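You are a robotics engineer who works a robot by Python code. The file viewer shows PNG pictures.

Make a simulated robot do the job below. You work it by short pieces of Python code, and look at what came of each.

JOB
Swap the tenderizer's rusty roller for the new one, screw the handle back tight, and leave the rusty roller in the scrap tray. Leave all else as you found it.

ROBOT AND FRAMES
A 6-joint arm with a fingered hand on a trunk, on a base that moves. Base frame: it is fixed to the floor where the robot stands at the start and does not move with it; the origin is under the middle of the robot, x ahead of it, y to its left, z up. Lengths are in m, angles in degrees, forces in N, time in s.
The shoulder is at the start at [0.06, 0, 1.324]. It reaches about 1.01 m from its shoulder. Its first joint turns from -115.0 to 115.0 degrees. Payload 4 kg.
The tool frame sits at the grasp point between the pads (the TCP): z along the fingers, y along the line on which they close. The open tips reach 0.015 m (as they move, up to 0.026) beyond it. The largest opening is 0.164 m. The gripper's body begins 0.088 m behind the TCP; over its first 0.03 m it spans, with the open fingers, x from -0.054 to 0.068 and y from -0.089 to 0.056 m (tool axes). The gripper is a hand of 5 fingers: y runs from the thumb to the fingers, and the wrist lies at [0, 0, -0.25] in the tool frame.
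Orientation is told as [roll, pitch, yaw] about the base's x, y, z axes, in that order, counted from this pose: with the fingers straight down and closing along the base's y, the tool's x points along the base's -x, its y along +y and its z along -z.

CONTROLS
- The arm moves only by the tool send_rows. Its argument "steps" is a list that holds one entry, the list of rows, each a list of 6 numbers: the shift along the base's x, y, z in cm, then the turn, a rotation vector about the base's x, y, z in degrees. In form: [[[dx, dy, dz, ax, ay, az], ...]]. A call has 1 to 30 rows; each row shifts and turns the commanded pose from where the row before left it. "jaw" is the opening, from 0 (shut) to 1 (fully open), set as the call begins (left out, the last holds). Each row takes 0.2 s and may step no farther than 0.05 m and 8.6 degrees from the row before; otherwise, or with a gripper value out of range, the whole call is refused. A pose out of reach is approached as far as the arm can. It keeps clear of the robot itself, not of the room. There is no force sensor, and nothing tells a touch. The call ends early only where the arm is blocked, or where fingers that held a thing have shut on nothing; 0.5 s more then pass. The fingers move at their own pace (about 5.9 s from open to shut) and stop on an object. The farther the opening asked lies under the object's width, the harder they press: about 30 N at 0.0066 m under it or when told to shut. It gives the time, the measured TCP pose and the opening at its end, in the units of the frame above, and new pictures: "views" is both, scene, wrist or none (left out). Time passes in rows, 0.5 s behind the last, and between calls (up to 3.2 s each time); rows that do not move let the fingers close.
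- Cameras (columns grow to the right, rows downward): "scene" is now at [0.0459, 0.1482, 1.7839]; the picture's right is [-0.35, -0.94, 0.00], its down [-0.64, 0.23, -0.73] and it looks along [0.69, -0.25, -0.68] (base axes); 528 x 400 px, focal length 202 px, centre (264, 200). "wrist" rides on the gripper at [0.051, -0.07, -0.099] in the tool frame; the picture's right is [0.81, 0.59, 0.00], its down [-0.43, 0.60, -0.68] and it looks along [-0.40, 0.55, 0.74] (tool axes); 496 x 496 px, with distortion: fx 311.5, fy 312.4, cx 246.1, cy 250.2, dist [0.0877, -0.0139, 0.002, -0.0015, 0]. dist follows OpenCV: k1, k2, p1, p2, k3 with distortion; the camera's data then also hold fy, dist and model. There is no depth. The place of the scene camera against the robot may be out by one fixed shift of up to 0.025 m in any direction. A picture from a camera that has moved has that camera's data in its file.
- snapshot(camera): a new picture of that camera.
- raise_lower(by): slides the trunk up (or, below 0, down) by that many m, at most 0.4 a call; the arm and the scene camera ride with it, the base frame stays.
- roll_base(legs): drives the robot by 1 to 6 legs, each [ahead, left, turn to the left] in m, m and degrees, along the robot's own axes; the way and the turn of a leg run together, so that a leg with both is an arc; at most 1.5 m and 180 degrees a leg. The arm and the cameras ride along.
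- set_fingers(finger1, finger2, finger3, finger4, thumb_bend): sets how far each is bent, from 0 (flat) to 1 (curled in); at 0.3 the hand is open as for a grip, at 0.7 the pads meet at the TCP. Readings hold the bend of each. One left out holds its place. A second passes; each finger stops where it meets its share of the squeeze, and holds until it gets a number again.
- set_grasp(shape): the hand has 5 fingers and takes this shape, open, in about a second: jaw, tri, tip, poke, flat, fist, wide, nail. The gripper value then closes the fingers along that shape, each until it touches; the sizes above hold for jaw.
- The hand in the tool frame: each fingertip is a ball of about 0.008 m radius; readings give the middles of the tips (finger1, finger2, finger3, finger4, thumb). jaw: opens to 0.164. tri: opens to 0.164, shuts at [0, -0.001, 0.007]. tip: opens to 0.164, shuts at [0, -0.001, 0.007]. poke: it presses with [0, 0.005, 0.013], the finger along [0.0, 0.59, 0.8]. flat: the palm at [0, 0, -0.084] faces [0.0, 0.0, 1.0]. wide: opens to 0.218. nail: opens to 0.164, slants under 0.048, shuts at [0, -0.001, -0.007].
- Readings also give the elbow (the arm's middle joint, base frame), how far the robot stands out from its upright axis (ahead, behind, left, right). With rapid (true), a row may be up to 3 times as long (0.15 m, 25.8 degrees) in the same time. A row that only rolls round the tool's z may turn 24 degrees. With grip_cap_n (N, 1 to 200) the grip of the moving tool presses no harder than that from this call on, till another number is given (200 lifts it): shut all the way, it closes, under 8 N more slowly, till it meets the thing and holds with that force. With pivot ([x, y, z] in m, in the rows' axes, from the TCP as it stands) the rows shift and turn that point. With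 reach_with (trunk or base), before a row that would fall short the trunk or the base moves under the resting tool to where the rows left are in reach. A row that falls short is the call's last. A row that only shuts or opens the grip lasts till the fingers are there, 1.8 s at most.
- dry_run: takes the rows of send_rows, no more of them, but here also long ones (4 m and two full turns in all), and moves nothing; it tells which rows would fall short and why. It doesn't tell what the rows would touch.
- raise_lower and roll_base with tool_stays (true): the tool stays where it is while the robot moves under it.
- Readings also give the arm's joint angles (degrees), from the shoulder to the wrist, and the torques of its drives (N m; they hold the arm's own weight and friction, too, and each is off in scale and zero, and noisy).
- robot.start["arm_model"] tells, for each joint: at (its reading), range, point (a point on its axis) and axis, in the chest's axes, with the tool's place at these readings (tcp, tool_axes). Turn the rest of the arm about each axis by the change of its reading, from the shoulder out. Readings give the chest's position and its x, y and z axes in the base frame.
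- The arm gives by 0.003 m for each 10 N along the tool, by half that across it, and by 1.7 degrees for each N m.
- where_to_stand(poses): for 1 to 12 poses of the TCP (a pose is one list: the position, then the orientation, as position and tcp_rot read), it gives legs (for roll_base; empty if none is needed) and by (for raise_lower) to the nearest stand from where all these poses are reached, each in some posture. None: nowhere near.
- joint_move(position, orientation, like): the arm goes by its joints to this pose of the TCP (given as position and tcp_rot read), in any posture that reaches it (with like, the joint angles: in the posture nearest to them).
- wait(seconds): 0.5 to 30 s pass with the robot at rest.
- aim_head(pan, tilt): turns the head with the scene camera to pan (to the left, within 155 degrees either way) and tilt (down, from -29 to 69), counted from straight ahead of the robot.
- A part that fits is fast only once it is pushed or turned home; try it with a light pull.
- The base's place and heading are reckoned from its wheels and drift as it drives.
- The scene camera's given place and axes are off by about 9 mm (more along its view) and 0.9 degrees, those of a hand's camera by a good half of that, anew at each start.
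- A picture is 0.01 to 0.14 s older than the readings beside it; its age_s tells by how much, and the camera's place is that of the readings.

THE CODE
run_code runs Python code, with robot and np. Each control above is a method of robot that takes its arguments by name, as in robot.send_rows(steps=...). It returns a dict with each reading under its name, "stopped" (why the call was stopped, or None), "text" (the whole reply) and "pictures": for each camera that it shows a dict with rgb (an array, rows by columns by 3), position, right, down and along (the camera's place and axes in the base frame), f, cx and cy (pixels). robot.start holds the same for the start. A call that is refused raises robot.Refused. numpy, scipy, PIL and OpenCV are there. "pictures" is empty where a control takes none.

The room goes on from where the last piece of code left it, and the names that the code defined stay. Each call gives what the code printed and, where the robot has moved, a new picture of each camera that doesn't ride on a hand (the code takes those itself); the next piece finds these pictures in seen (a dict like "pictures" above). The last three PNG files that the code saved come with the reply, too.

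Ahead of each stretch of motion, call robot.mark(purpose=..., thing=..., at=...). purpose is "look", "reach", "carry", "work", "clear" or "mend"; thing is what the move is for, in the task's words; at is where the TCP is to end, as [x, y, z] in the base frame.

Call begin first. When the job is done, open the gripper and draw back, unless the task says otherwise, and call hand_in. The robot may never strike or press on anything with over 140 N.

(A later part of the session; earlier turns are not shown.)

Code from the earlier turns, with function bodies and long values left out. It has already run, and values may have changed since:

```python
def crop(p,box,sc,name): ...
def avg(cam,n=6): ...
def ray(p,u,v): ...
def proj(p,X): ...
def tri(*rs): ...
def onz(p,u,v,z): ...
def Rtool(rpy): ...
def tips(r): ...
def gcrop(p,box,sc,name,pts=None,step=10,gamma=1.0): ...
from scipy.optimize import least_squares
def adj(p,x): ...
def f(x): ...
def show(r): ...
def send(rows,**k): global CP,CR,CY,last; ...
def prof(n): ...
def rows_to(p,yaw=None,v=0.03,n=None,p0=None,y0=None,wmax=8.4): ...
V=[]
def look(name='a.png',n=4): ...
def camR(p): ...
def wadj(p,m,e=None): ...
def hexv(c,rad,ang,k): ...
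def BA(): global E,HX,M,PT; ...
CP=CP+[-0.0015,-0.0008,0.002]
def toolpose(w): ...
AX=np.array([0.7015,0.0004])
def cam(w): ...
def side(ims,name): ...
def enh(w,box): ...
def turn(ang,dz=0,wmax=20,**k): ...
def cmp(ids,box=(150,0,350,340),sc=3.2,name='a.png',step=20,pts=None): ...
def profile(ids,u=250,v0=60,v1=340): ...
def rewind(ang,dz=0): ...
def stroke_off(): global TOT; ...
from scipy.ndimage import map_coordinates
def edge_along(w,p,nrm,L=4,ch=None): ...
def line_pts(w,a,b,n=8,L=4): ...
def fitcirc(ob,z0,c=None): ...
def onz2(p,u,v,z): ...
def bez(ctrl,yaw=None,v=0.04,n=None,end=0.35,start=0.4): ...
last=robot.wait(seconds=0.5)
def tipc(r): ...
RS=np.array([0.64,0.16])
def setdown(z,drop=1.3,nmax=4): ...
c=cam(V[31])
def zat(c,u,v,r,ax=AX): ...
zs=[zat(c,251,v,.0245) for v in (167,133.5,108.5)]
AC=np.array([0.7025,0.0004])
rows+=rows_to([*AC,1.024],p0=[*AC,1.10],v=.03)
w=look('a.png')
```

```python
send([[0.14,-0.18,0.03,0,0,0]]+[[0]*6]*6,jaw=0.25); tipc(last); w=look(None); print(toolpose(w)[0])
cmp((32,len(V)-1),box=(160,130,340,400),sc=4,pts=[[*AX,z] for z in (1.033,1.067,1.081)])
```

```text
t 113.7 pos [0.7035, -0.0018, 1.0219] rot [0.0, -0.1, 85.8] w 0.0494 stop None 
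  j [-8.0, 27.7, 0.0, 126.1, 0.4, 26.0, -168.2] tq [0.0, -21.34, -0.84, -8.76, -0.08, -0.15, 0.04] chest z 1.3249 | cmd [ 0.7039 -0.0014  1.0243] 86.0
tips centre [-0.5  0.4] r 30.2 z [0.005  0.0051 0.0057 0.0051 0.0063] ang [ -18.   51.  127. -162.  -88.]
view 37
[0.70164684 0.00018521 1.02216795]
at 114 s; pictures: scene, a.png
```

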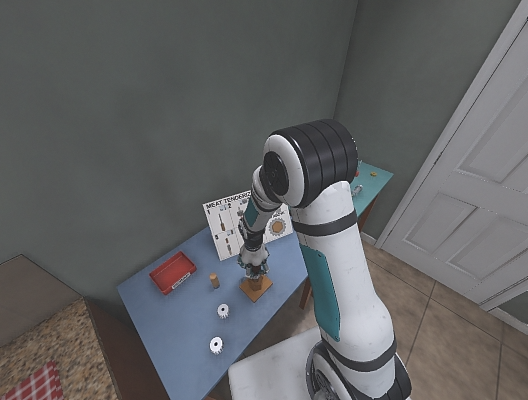

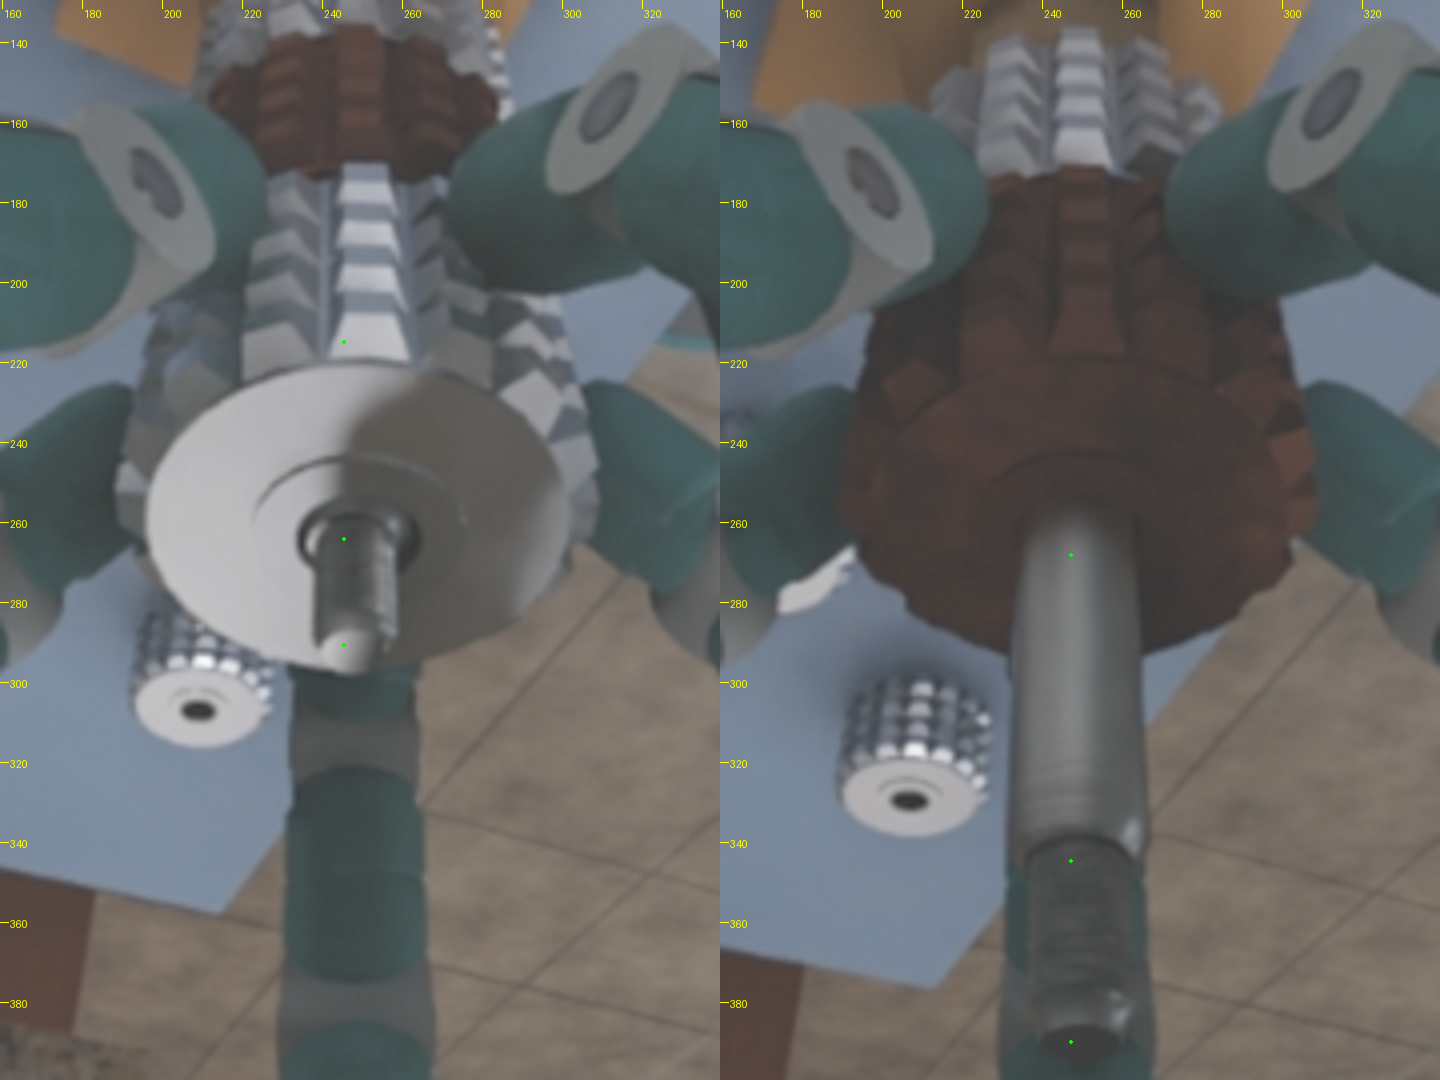

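```python
TR=np.array([0.892,0.347])
robot.mark(purpose='carry',thing="rusty roller",at=[*TR,0.882])
send([[-0.016*d,0.012*d,d,0,0,0] for d in (0.3,0.6,0.9,1.2,1.3,1.4,1.4,1.5,1.4)]); tipc(last); w=look(None)
cmp((37,len(V)-1),box=(160,60,340,330),sc=4)
rows=bez([[0.80,0.19,1.14],[*TR,1.10],[*TR,0.955]],yaw=48,v=.045)
print((CP+np.cumsum(np.array(rows)[:,:3],0)/100).round(3))
print(robot.dry_run(steps=[rows+[[0,0,-4,0,0,0],[0,0,-3.5,0,0,0]]])['text'])
```

```text
t 116.0 pos [0.7021, -0.0003, 1.1248] rot [-0.1, -0.1, 85.8] w 0.0494 stop None 
  j [-8.1, 13.6, 0.0, 126.0, 0.3, 40.2, -167.9] tq [-0.18, -17.96, -0.81, -11.75, -0.13, -0.19, 0.04] chest z 1.3249 | cmd [ 0.7023 -0.0002  1.1243] 86.0
tips centre [-0.   0.3] r 29.9 z [0.005  0.0051 0.0062 0.0048 0.0063] ang [ -18.   52.  127. -160.  -89.]
view 38
[[0.71  0.015 1.125]
 [0.726 0.045 1.127]
 [0.746 0.083 1.127]
 [0.766 0.121 1.126]
 [0.786 0.159 1.122]
 [0.807 0.196 1.115]
 [0.827 0.232 1.105]
 [0.846 0.267 1.089]
 [0.864 0.299 1.067]
 [0.879 0.325 1.037]
 [0.889 0.342 0.998]
 [0.892 0.346 0.97 ]
 [0.892 0.347 0.955]]
every row is in reach
fingertips at the last pose, as now bent (base frame): [[0.881, 0.321, 0.874], [0.863, 0.35, 0.874], [0.887, 0.377, 0.873], [0.919, 0.362, 0.875], [0.915, 0.327, 0.873]]
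at 116 s; pictures: scene, a.png
```

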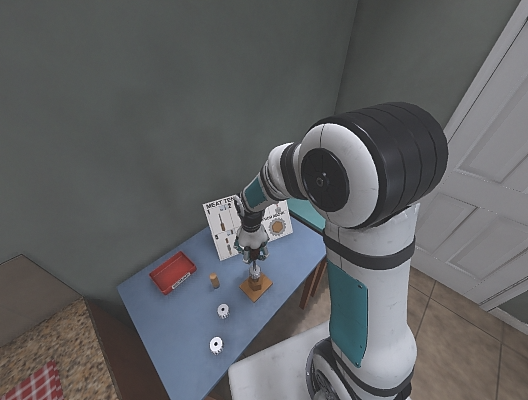

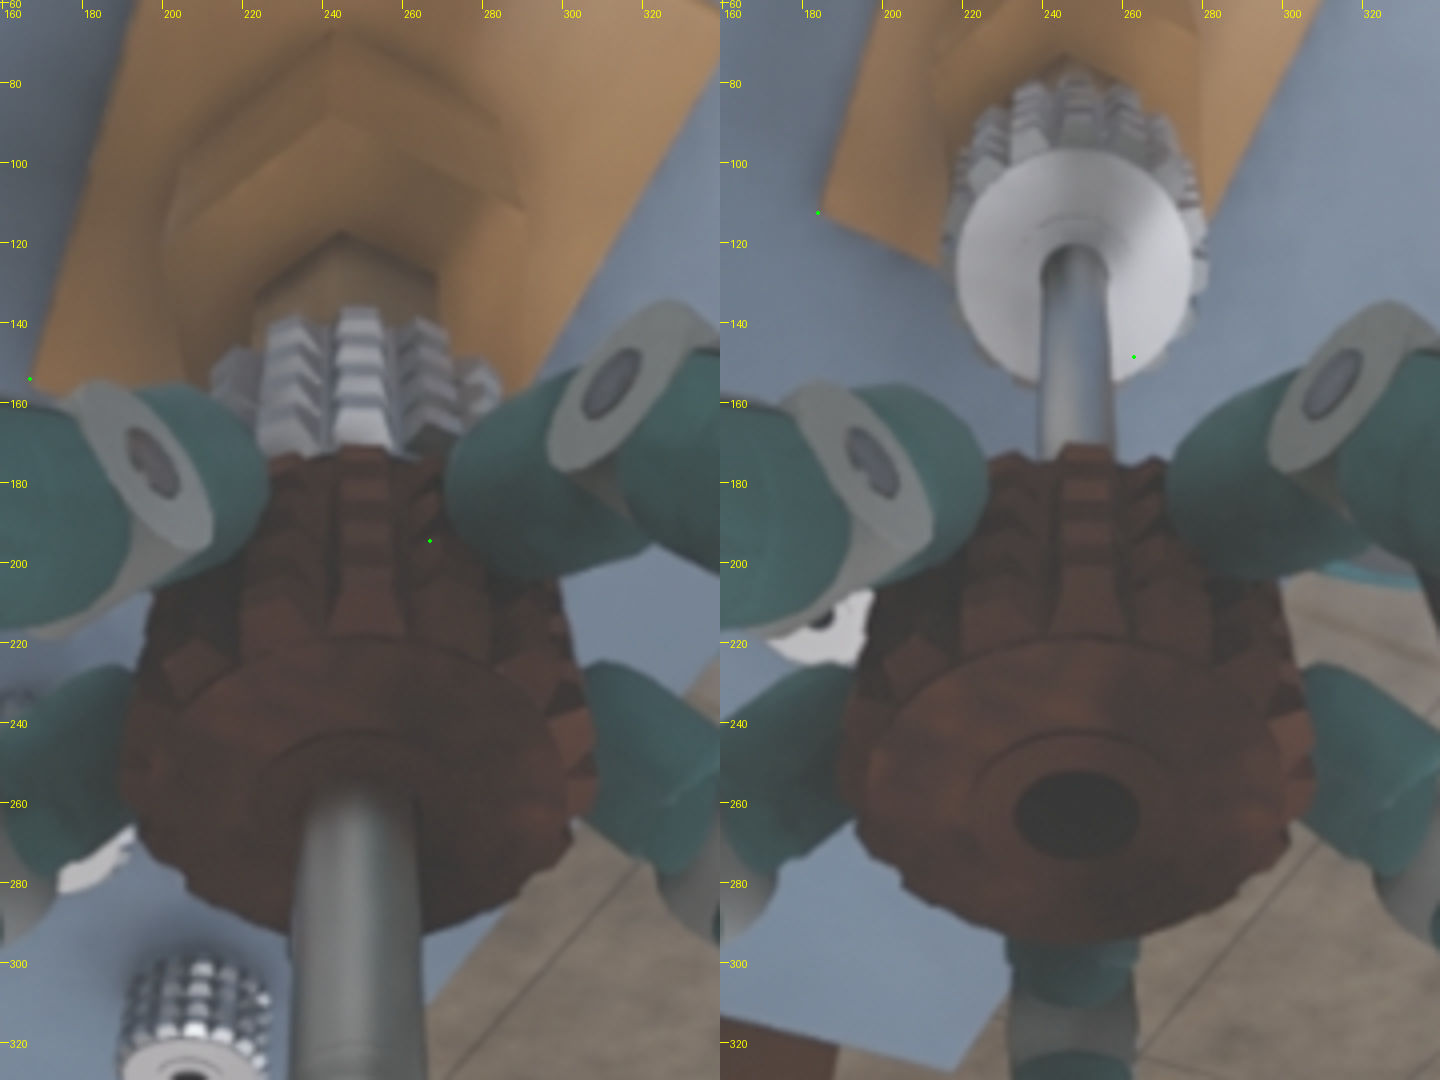

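```python
send(rows); w=look(None)
rim=np.array([[0.992,0.308,.886],[0.914,0.455,.886],[0.802,0.394,.886],[0.881,0.247,.886]])
ring=np.concatenate([np.linspace(rim[i],rim[(i+1)%4],12) for i in range(4)])
gcrop(w,(0,0,496,496),2,'a.png',proj(cam(w),ring),step=50,gamma=.8)
```

```text
t 119.2 pos [0.8924, 0.348, 0.9562] rot [0.2, -0.1, 48.0] w 0.0492 stop None 
  j [-34.1, 75.3, 0.0, 44.6, 0.2, 59.8, -104.0] tq [-0.33, -36.62, -1.03, -13.74, -0.17, -0.13, -0.03] chest z 1.3241 | cmd [0.892 0.347 0.955] 48.0
view 39
at 119 s; pictures: scene, a.png
```

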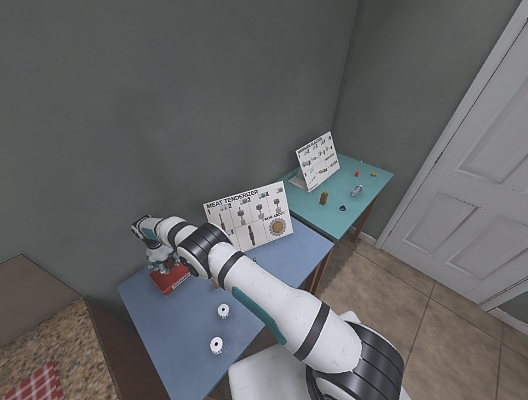

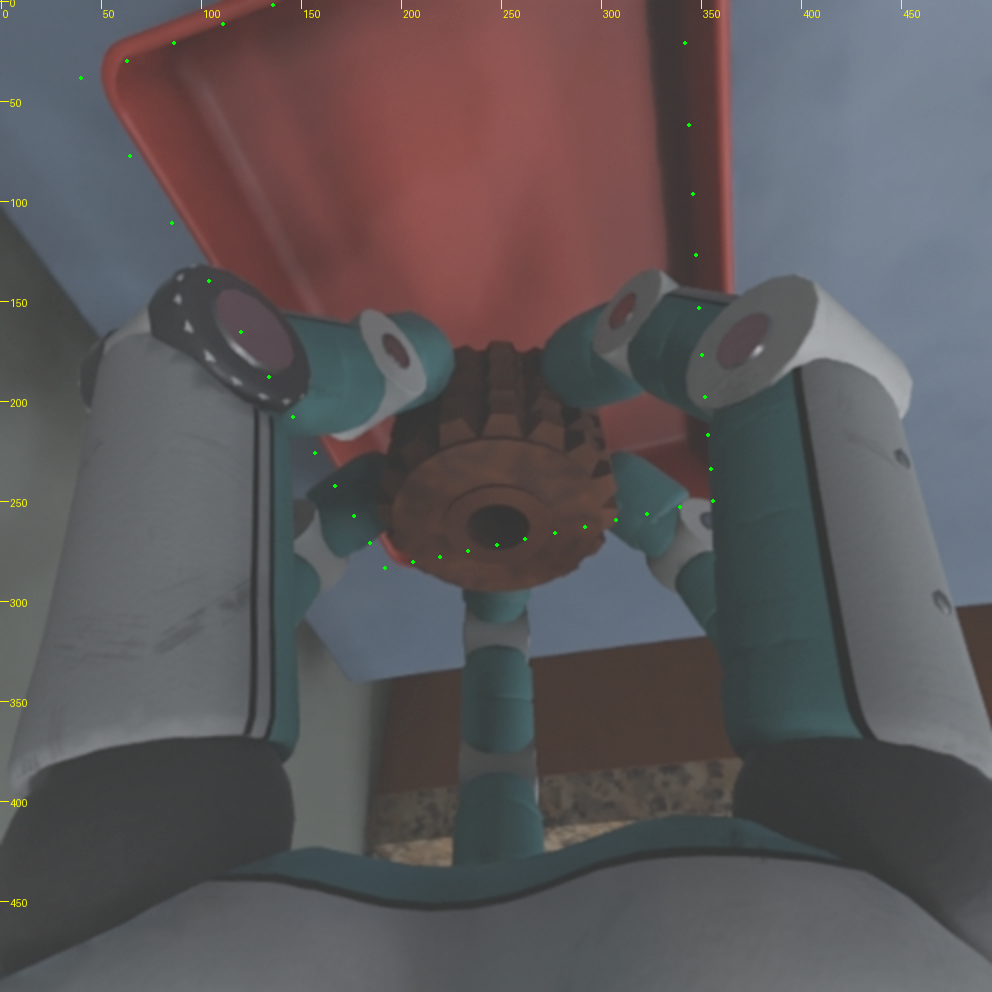

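```python
c=cam(V[39]); nt=np.array([np.cos(np.radians(28.3)),np.sin(np.radians(28.3))])
far=[onz(c,*uv,.887)[:2]@nt for uv in [(60,52),(100,118)]]; near=[onz(c,*uv,.887)[:2]@nt for uv in [(358,10),(361,130)]]
print(far,near,TR@nt)
sh=(np.mean(far)+np.mean(near))/2-0.004-TR@nt; print(sh)
TR2=TR+np.clip(sh,-.008,.004)*nt
send(rows_to([*TR2,0.887],v=.03)); setdown(0.879,drop=1.8); w=look('a.png'); tipc(last)
```

```text
[np.float64(1.0140885221662628), np.float64(1.014284557318132)] [np.float64(0.8865960246003813), np.float64(0.8864260368625024)] 0.9498944078695218
-0.0035456226327021945
t 120.6 pos [0.8906, 0.3466, 0.8871] rot [0.0, -0.2, 48.1] w 0.0489 stop None 
  j [-34.1, 84.1, 0.0, 38.0, 0.2, 57.5, -104.1] tq [-0.41, -36.83, -0.78, -12.93, -0.18, -0.22, 0.02] chest z 1.3241 | cmd [0.8889 0.3453 0.887 ] 48.0
t 121.2 pos [0.8901, 0.3467, 0.8835] rot [0.0, -0.3, 48.1] w 0.0491 stop None 
  j [-34.2, 85.0, 0.0, 37.0, 0.1, 57.5, -103.9] tq [-1.86, -29.26, -0.74, -10.52, 0.24, -0.56, 0.1] chest z 1.3244 | cmd [0.8889 0.3453 0.879 ] 48.0
view 40
tips centre [-0.3  0.2] r 30.2 z [0.0052 0.0051 0.0053 0.0062 0.0063] ang [ -19.   52.  126. -159.  -89.]
at 121 s; pictures: scene, a.png
```

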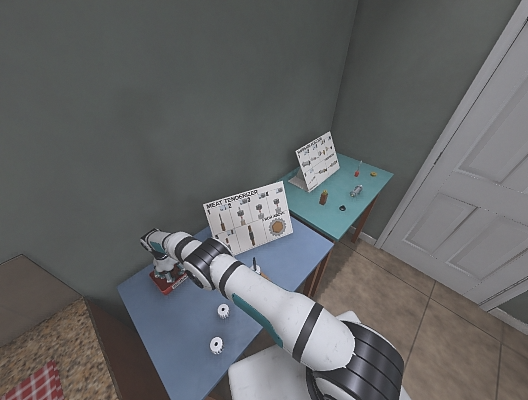

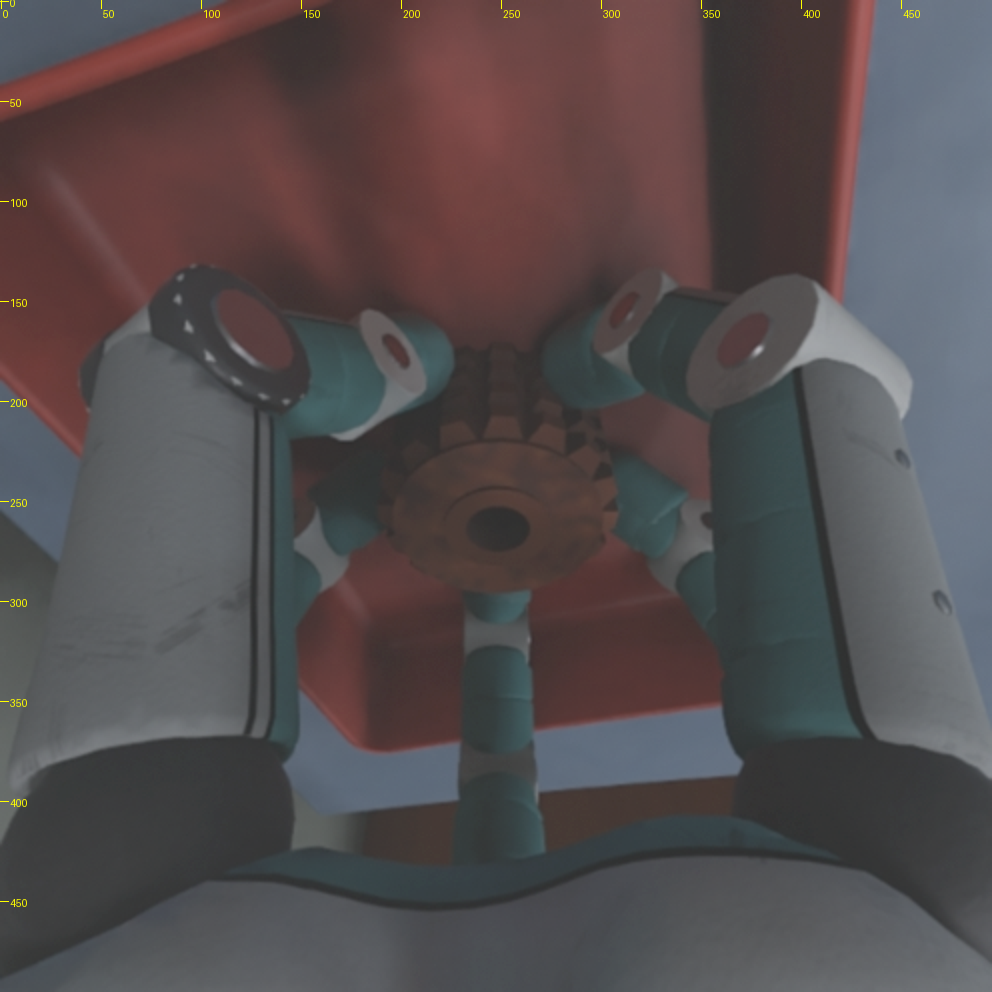

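```python
NR=np.array([0.5348,0.2088])
robot.mark(purpose='clear',thing="rusty roller",at=[*TR2,0.93])
send([[0,0,0.3,0,0,0],[0]*6,[0]*6],jaw=0.36)
robot.mark(purpose='reach',thing="new roller",at=[*NR,0.878])
rows=bez([[*TR2,1.02],[0.80,0.33,1.01],[*NR,1.02],[*NR,0.925]],yaw=86,v=.045)
print((CP+np.cumsum(np.array(rows)[:,:3],0)/100).round(3))
d=robot.dry_run(steps=[rows+[[0,0,-4.7,0,0,0]]])['text']; print(d)
if d.startswith('every'):
    send(rows[:2]); send(rows[2:],jaw=0.42); w=look('a.png'); print(toolpose(w)[0])
    cmp((29,len(V)-1),box=(190,130,310,240),sc=6,name='b.png',step=10)
```

```text
t 122.9 pos [0.8895, 0.346, 0.8823] rot [0.1, -0.1, 48.0] w 0.0578 stop None 
  j [-34.1, 84.8, 0.0, 37.6, 0.2, 57.3, -104.1] tq [-0.19, -34.13, -1.15, -12.72, -0.2, 0.05, 0.03] chest z 1.3251 | cmd [0.8889 0.3453 0.882 ] 48.0
[[0.888 0.345 0.899]
 [0.882 0.344 0.933]
 [0.86  0.337 0.968]
 [0.824 0.326 0.988]
 [0.785 0.312 0.998]
 [0.745 0.297 1.002]
 [0.705 0.281 1.002]
 [0.666 0.265 0.998]
 [0.627 0.249 0.992]
 [0.589 0.233 0.981]
 [0.554 0.217 0.962]
 [0.537 0.21  0.94 ]
 [0.535 0.209 0.925]]
every row is in reach
fingertips at the last pose, as now bent (base frame): [[0.544, 0.174, 0.871], [0.504, 0.19, 0.871], [0.507, 0.234, 0.871], [0.55, 0.244, 0.871], [0.572, 0.207, 0.87]]
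t 123.9 pos [0.8835, 0.3432, 0.9327] rot [0.1, 0.0, 52.0] w 0.0585 stop None 
  j [-34.3, 75.5, 0.0, 47.8, 0.2, 56.5, -107.8] tq [0.08, -34.64, -1.29, -12.37, -0.1, -0.01, 0.08] chest z 1.3251 | cmd [0.8821 0.3438 0.9326] 52.1
t 126.5 pos [0.5338, 0.2082, 0.926] rot [-0.1, -0.1, 85.7] w 0.0681 stop None 
  j [-48.0, 39.8, 0.0, 131.2, 0.0, 8.7, -127.8] tq [0.12, -20.82, -1.07, -4.01, -0.08, -0.08, 0.04] chest z 1.3241 | cmd [0.5348 0.2088 0.925 ] 86.0
view 41
[0.53286873 0.20927128 0.9272913 ]
at 126 s; pictures: scene, a.png, b.png
```

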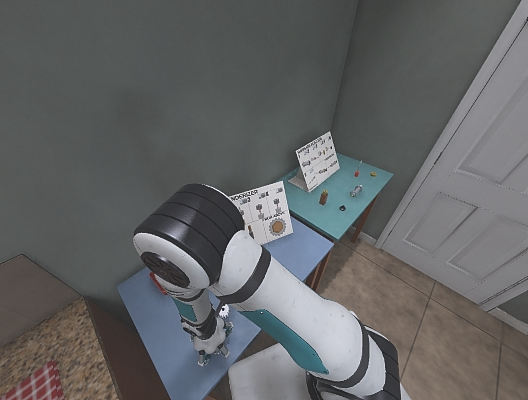

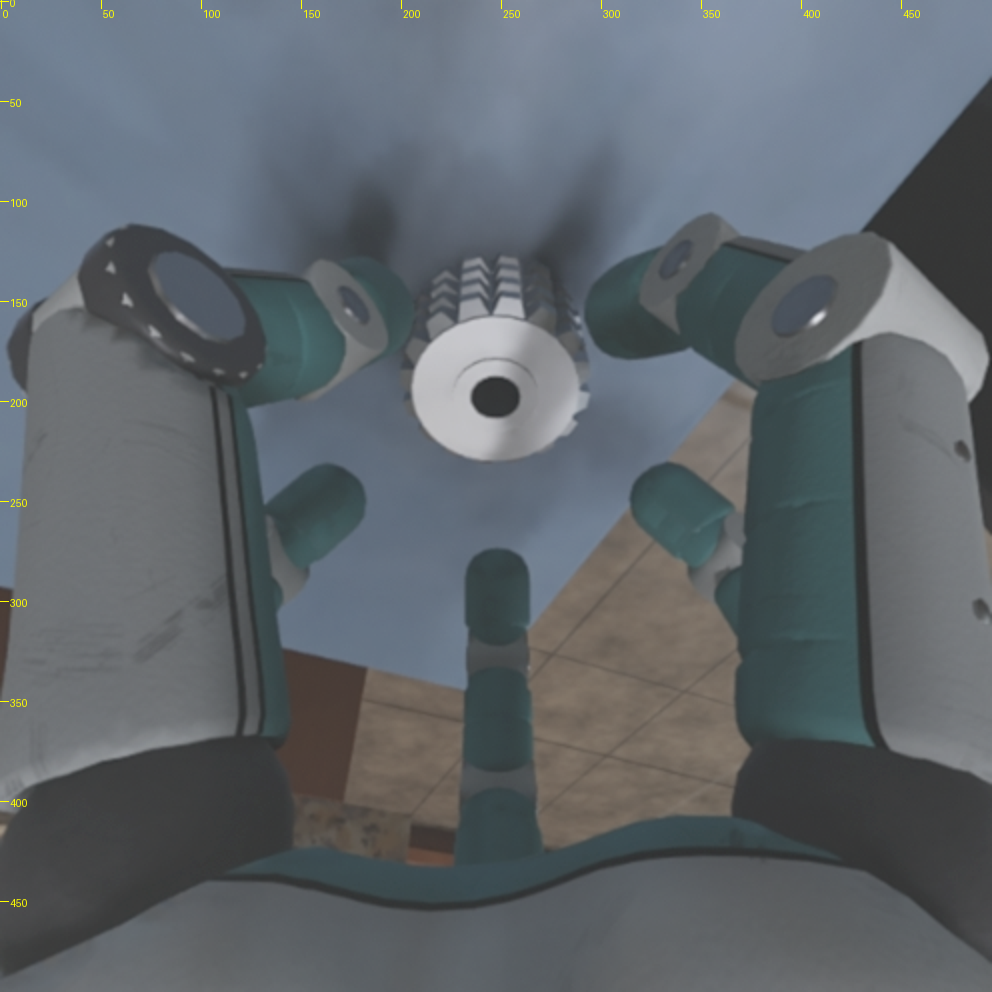

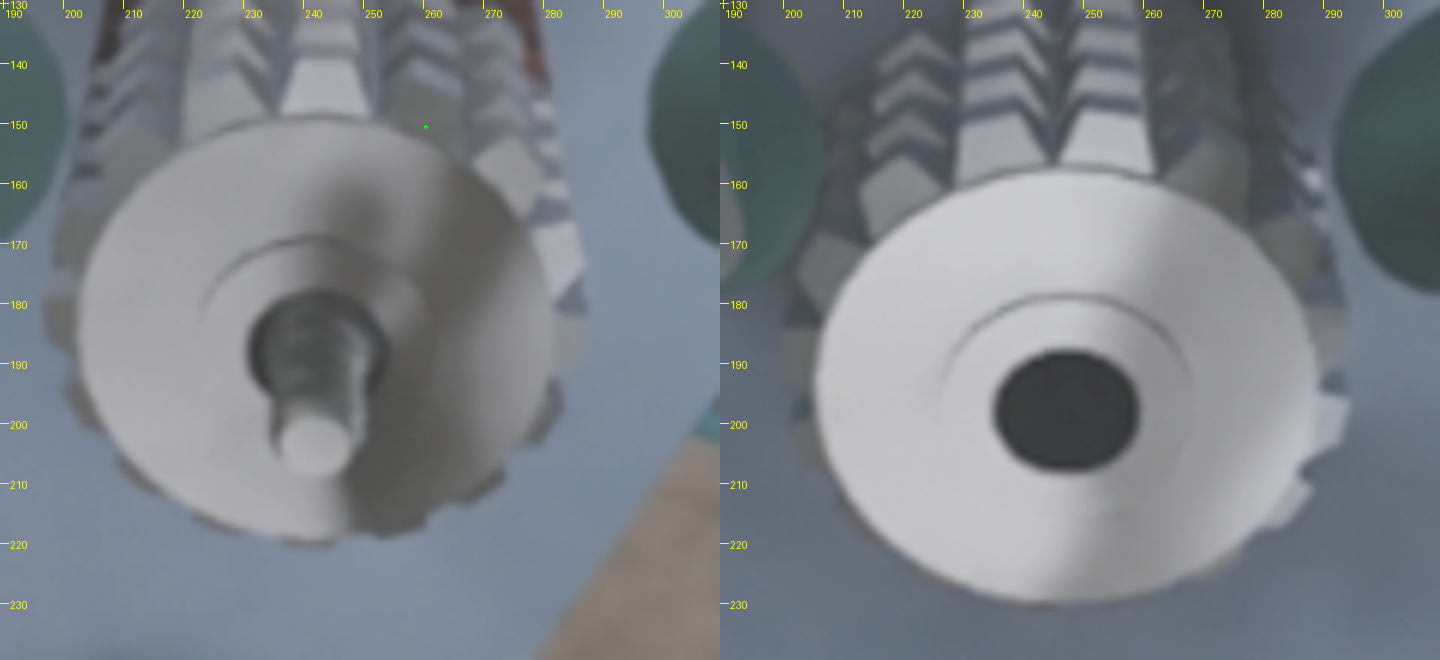

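```python
def fitdisc(w,X0,Rr=0.0216,angs=None,fixz=False,L=3,tilt=False):
    c=cam(w); X=np.array(X0,float); az=np.arctan2(*(c['position']-X)[[1,0]])
    a=az+np.radians(np.arange(0,360,6) if angs is None else np.array(angs))
    for it,l in enumerate((L+3,L,2)):
        ring=X+Rr*np.c_[np.cos(a),np.sin(a),0*a]; uv=proj(c,ring); t=proj(c,X+Rr*np.c_[np.cos(a+.01),np.sin(a+.01),0*a])-uv; cen=proj(c,X)[0]
        pts=[]
        for p,tt in zip(uv,t):
            n=np.array([tt[1],-tt[0]]); n/=np.linalg.norm(n); n*=np.sign(n@(p-cen))
            s=np.arange(-l,l+.01,.25); q=p+s[:,None]*n; I=map_coordinates(w['rgb'].astype(float).mean(2),[q[:,1],q[:,0]],order=1)
            g=-np.gradient(np.convolve(np.r_[[I[0]]*2,I,[I[-1]]*2],np.ones(5)/5,'valid')); i=np.argmax(g)
            if g[i]*4>4: pts.append(q[i])
        rs=[ray(c,*p) for p in pts]; o=c['position']; D=np.array([d for _,d in rs])
        def f(x):
            z=X0[2] if fixz else x[2]; P=o+D*((z-o[2])/D[:,2])[:,None]; return (np.linalg.norm(P[:,:2]-x[:2],axis=1)-Rr)*1000
        s=least_squares(f,X[:2] if fixz else X,loss='cauchy',f_scale=.25,x_scale=.001); X=np.r_[s.x,X0[2]] if fixz else s.x
    p,R=toolpose(w); print('disc',X.round(4),'from TCP (base axes) mm',((X-p)*1000).round(1),'tool axes',(R.T@(X-p)*1000).round(1),'n',len(pts),'med',np.median(abs(s.fun)).round(2))
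    return X
for i,uv,z in ((29,(242,187),1.067),(31,(250.3,261),1.067),(32,(249,263.5),1.067),(33,(249,263.5),1.135),(34,(249,265),.888),(38,(248,128),.998),(41,(247,197.5),.888)):
    print(i,end=' '); fitdisc(V[i],onz(cam(V[i]),*uv,z))
```

```text
29 disc [0.6998 0.001  1.063 ] from TCP (base axes) mm [  1.4   2.2 -50.9] tool axes [-2.1 -1.3 50.9] n 45 med 0.02
31 disc [0.7007 0.0012 1.0645] from TCP (base axes) mm [-0.5 -1.2  7.1] tool axes [ 1.2  0.5 -7.1] n 41 med 0.01
32 disc [ 0.7    -0.0003  1.0657] from TCP (base axes) mm [-1.  -0.1  7.5] tool axes [ 0.1  1.  -7.5] n 42 med 0.02
33 disc [0.7021 0.0008 1.1318] from TCP (base axes) mm [-0.7 -0.2  7.6] tool axes [ 0.2  0.7 -7.6] n 41 med 0.02
34 disc [0.6385 0.1619 0.8865] from TCP (base axes) mm [-1.  0.  8.] tool axes [ 0.  1. -8.] n 60 med 0.01
38 disc [ 0.7016 -0.0004  0.9926] from TCP (base axes) mm [  -1.1   -0.6 -132.4] tool axes [  1.    0.9 132.4] n 53 med 0.02
41 disc [0.5332 0.2088 0.8873] from TCP (base axes) mm [  0.3  -0.4 -40. ] tool axes [ 0.5 -0.3 40. ] n 60 med 0.01
at 126 s; pictures: none, as the robot has not moved
```

```python
send(rows_to([CP[0]+.0009,CP[1]-.0003,0.878],v=.025),jaw=0.37); w=look(None,2); X=fitdisc(w,[0.5332,0.2088,0.8873])
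e=(X-toolpose(w)[0])[:2]-[-.0008,-.0001]; e=e if np.linalg.norm(e)>.0007 else e*0
send([[e[0]*100,e[1]*100,0,0,0,0]]+[[0]*6]*5,jaw=0.25); tipc(last); w=look(None); fitdisc(w,X)
cmp((34,len(V)-1),box=(160,130,340,330),sc=4)
```

```text
t 127.9 pos [0.5364, 0.2089, 0.8791] rot [-0.1, -0.1, 85.6] w 0.0605 stop None 
  j [-47.9, 48.3, 0.0, 127.3, 0.1, 4.2, -128.0] tq [-0.4, -21.79, -1.13, -3.97, -0.14, -0.05, 0.08] chest z 1.324 | cmd [0.5357 0.2085 0.878 ] 86.0
view 42
disc [0.5322 0.2089 0.8868] from TCP (base axes) mm [-1.5 -1.   7.6] tool axes [ 1.1  1.4 -7.6] n 60 med 0.02
t 129.4 pos [0.5348, 0.2081, 0.8774] rot [-0.1, -0.1, 85.6] w 0.0463 stop None 
  j [-47.9, 48.5, 0.0, 127.3, 0.2, 3.9, -128.0] tq [-0.37, -22.81, -1.04, -3.96, -0.07, -0.04, 0.08] chest z 1.324 | cmd [0.535  0.2076 0.878 ] 86.0
tips centre [ 0.1 -0.2] r 29.7 z [0.0056 0.0057 0.0062 0.0063 0.0063] ang [ -17.   55.  127. -163.  -89.]
view 43
disc [0.5339 0.209  0.886 ] from TCP (base axes) mm [-0.1 -0.5  9.4] tool axes [ 0.4  0.  -9.4] n 55 med 0.1
at 129 s; pictures: scene, a.png
```

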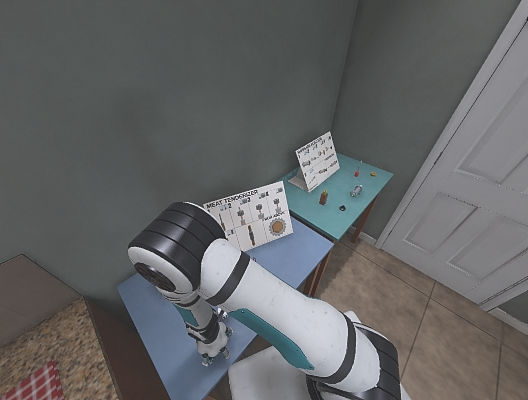

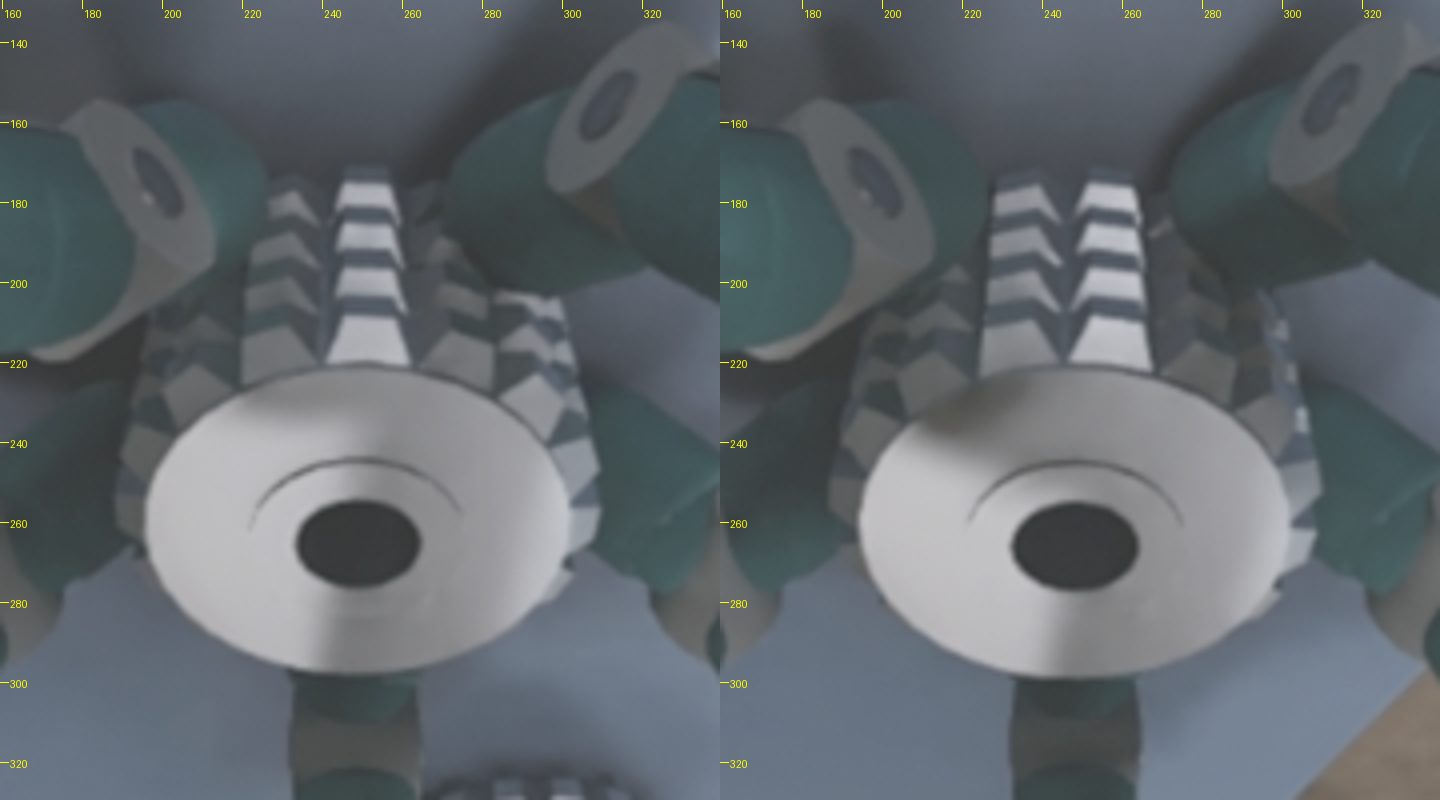

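```python
robot.mark(purpose='carry',thing="new roller",at=[*AX,1.022])
AC=np.array([0.7030,-0.0003])
rows=bez([[CP[0],CP[1],1.06],[0.57,0.17,1.17],[*AC,1.18],[*AC,1.118]],v=.042,end=.3)
print((CP+np.cumsum(np.array(rows)[:,:3],0)/100).round(3))
send(rows); tipc(last); w=look(None)
def align(w,zl):
    p=toolpose(w)[0]; H=fitdisc(w,p+[-.0005,-.0003,.0085]); Lw=fitdisc(w,[0.7012,0.0002,zl],angs=range(-120,121,5)); e=(Lw-H)[:2]; print('axle - held (mm)',(e*1000).round(2)); return e
e=align(w,0.9926); cmp((38,len(V)-1),box=(160,60,340,330),sc=4)
```

```text
[[ 0.535  0.207  0.895]
 [ 0.536  0.206  0.928]
 [ 0.54   0.203  0.969]
 [ 0.546  0.195  1.01 ]
 [ 0.556  0.183  1.048]
 [ 0.571  0.165  1.083]
 [ 0.59   0.142  1.112]
 [ 0.612  0.114  1.133]
 [ 0.637  0.084  1.147]
 [ 0.662  0.051  1.152]
 [ 0.688  0.019  1.145]
 [ 0.701  0.002  1.13 ]
 [ 0.703 -0.     1.118]]
t 132.5 pos [0.7056, -0.0002, 1.1176] rot [0.0, -0.1, 85.7] w 0.0466 stop None 
  j [-8.0, 14.6, 0.0, 126.0, 0.3, 39.3, -167.9] tq [-0.15, -18.5, -0.94, -10.73, -0.27, -0.21, 0.08] chest z 1.3243 | cmd [ 0.703  -0.0003  1.118 ] 86.0
tips centre [ 0.  -0.5] r 29.6 z [0.0062 0.0058 0.0062 0.0063 0.0063] ang [ -19.   55.  127. -164.  -89.]
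view 44
disc [0.702  0.0002 1.1272] from TCP (base axes) mm [-0.  -0.4  9.4] tool axes [ 0.4  0.  -9.4] n 41 med 0.01
disc [0.6997 0.0004 0.9928] from TCP (base axes) mm [  -2.3   -0.3 -125. ] tool axes [  0.6   2.2 125. ] n 49 med 0.15
axle - held (mm) [-2.24  0.14]
at 132 s; pictures: scene, a.png
```

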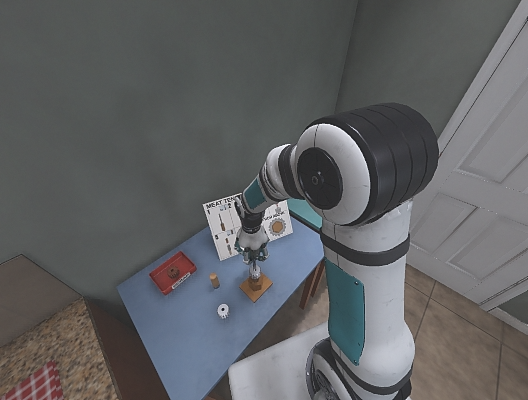

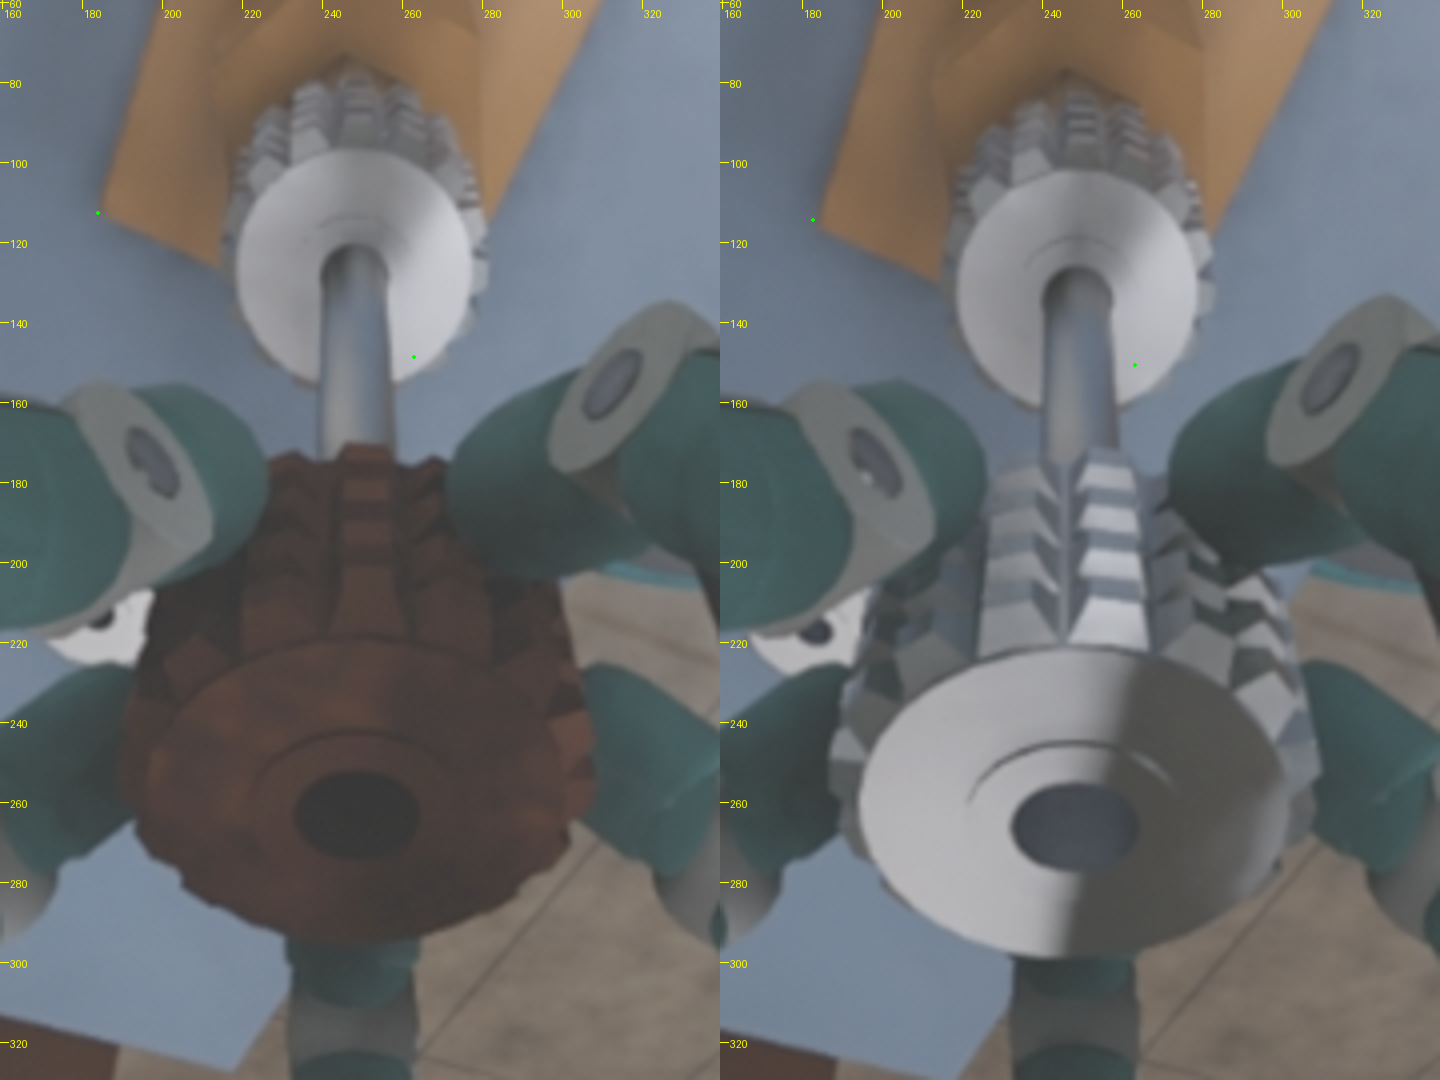

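```python
send([[-0.16,0.03,-0.4,0,0,0],[0,0,-0.5,0,0,0],[0,0,-0.45,0,0,0],[0,0,-0.45,0,0,0]]); tipc(last); w=look(None); e=align(w,0.9926)
```

```text
t 133.6 pos [0.7022, 0.0001, 1.0994] rot [0.0, -0.1, 85.6] w 0.0461 stop None 
  j [-8.2, 16.7, 0.0, 126.6, 0.2, 36.6, -167.7] tq [-0.14, -19.4, -0.92, -11.05, -0.11, -0.24, 0.0] chest z 1.3243 | cmd [ 0.7014 -0.      1.1   ] 86.0
tips centre [0.5 0.1] r 30.0 z [0.0062 0.0064 0.0062 0.0063 0.0063] ang [ -20.   56.  128. -163.  -90.]
view 45
disc [0.7019 0.0014 1.1089] from TCP (base axes) mm [ 0.  -0.6  9.5] tool axes [ 0.6 -0.  -9.5] n 41 med 0.01
disc [0.7016 0.0011 0.9922] from TCP (base axes) mm [  -0.2   -0.9 -107.1] tool axes [  1.    0.1 107.1] n 49 med 0.02
axle - held (mm) [-0.26 -0.24]
at 134 s; pictures: scene
```

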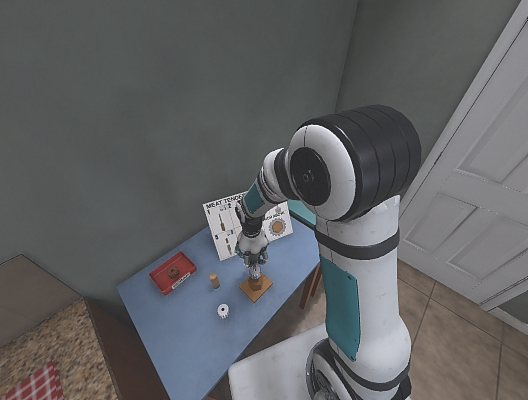

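```python
send([[0,0,-d,0,0,0] for d in (0.4,0.5,0.5,0.5,0.6)]); tipc(last); w=look(None); e=align(w,0.9926)
if last['position'][2]-CP[2]<0.002 and not last['stopped']:
    e=np.clip(e+[.0003,.0002],-.001,.001)
    send(rows_to([CP[0]+e[0],CP[1]+e[1],1.028],v=.014)); tipc(last); w=look(None)
cmp((37,len(V)-1),box=(160,110,340,400),sc=4)
```

```text
t 135.0 pos [0.7027, 0.0031, 1.0731] rot [0.0, -0.1, 85.6] w 0.046 stop None 
  j [-8.4, 20.2, 0.0, 126.7, 0.2, 33.0, -167.5] tq [-0.13, -19.94, -0.77, -9.63, -0.08, -0.21, 0.02] chest z 1.3243 | cmd [ 0.7014 -0.      1.075 ] 86.0
tips centre [0.5 0.1] r 30.0 z [0.0062 0.0064 0.0062 0.0063 0.0063] ang [ -20.   56.  128. -163.  -90.]
view 46
disc [0.7015 0.0023 1.0843] from TCP (base axes) mm [-0.2 -0.4  9.3] tool axes [ 0.4  0.2 -9.3] n 41 med 0.1
disc [0.7012 0.0017 0.993 ] from TCP (base axes) mm [ -0.6  -1.  -82. ] tool axes [ 1.2  0.5 82. ] n 38 med 0.13
axle - held (mm) [-0.36 -0.62]
t 136.5 pos [0.7022, 0.0014, 1.0275] rot [-0.1, -0.1, 85.6] w 0.046 stop None 
  j [-8.5, 26.8, 0.0, 126.3, 0.2, 26.8, -167.4] tq [-0.41, -21.11, -1.12, -9.06, 0.03, -0.21, 0.0] chest z 1.3243 | cmd [ 0.7013 -0.0004  1.028 ] 86.0
tips centre [0.5 0.1] r 30.0 z [0.0062 0.0064 0.0062 0.0063 0.0063] ang [ -20.   56.  128. -163.  -90.]
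view 47
at 136 s; pictures: scene, a.png
```

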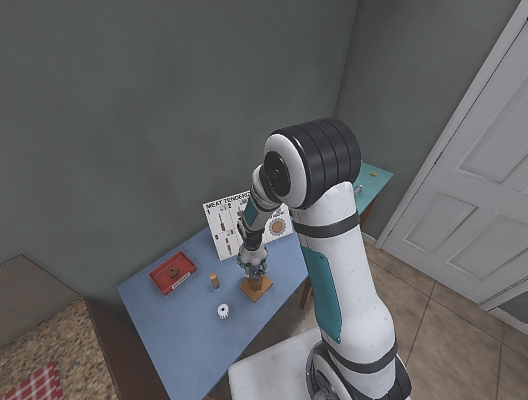

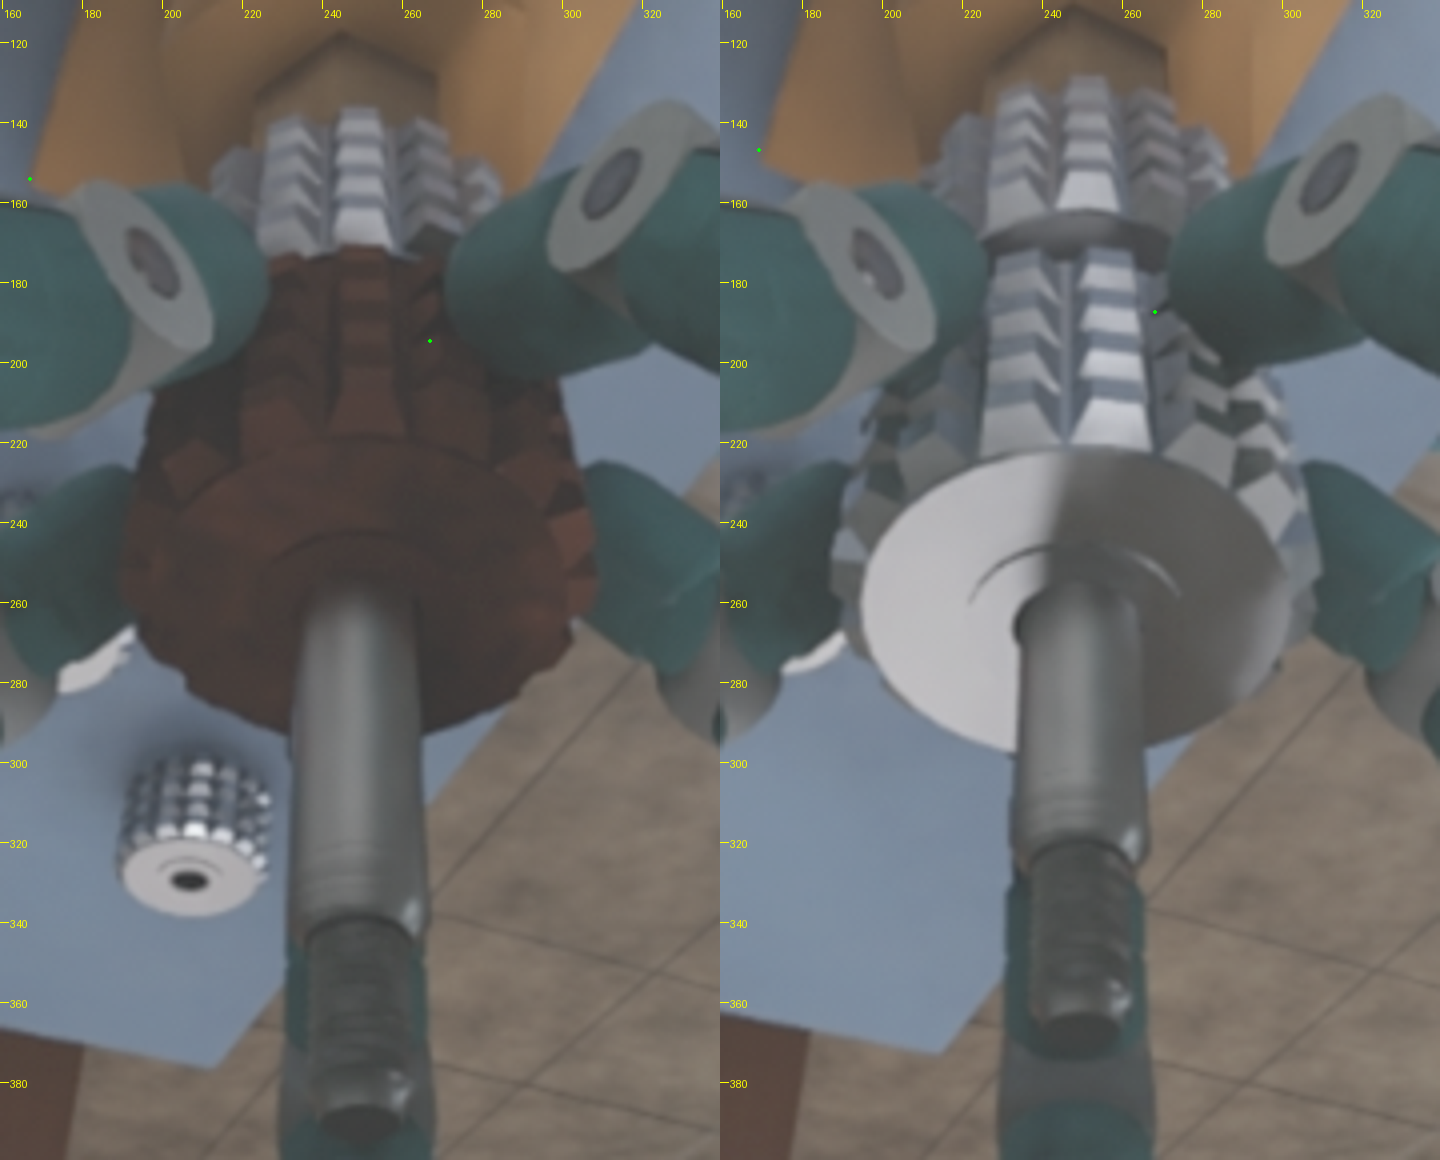

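```python
send([[0,-0.02,-0.45,0,0,2],[0,-0.02,-0.35,0,0,1.5],[0,0,-0.2,0,0,0]]); tipc(last); w=look(None); fitdisc(w,toolpose(w)[0]+[-.0005,-.0003,.0095],angs=range(-140,141,6))
cmp((37,len(V)-1),box=(160,110,340,400),sc=4)
```

```text
t 137.3 pos [0.7034, 0.001, 1.0176] rot [0.1, 0.0, 89.5] w 0.0461 stop None 
  j [-8.3, 28.3, 0.0, 125.9, 0.0, 25.8, -171.2] tq [0.45, -19.04, -0.72, -8.73, -0.07, -0.22, -0.03] chest z 1.3244 | cmd [ 0.7013 -0.0008  1.018 ] 89.5
tips centre [0.5 0.1] r 30.0 z [0.0062 0.0064 0.0062 0.0063 0.0063] ang [ -20.   56.  128. -163.  -90.]
view 48
disc [0.7018 0.0019 1.0284] from TCP (base axes) mm [-0.4 -0.3  9.3] tool axes [ 0.3  0.4 -9.3] n 31 med 0.05
at 137 s; pictures: scene, a.png
```

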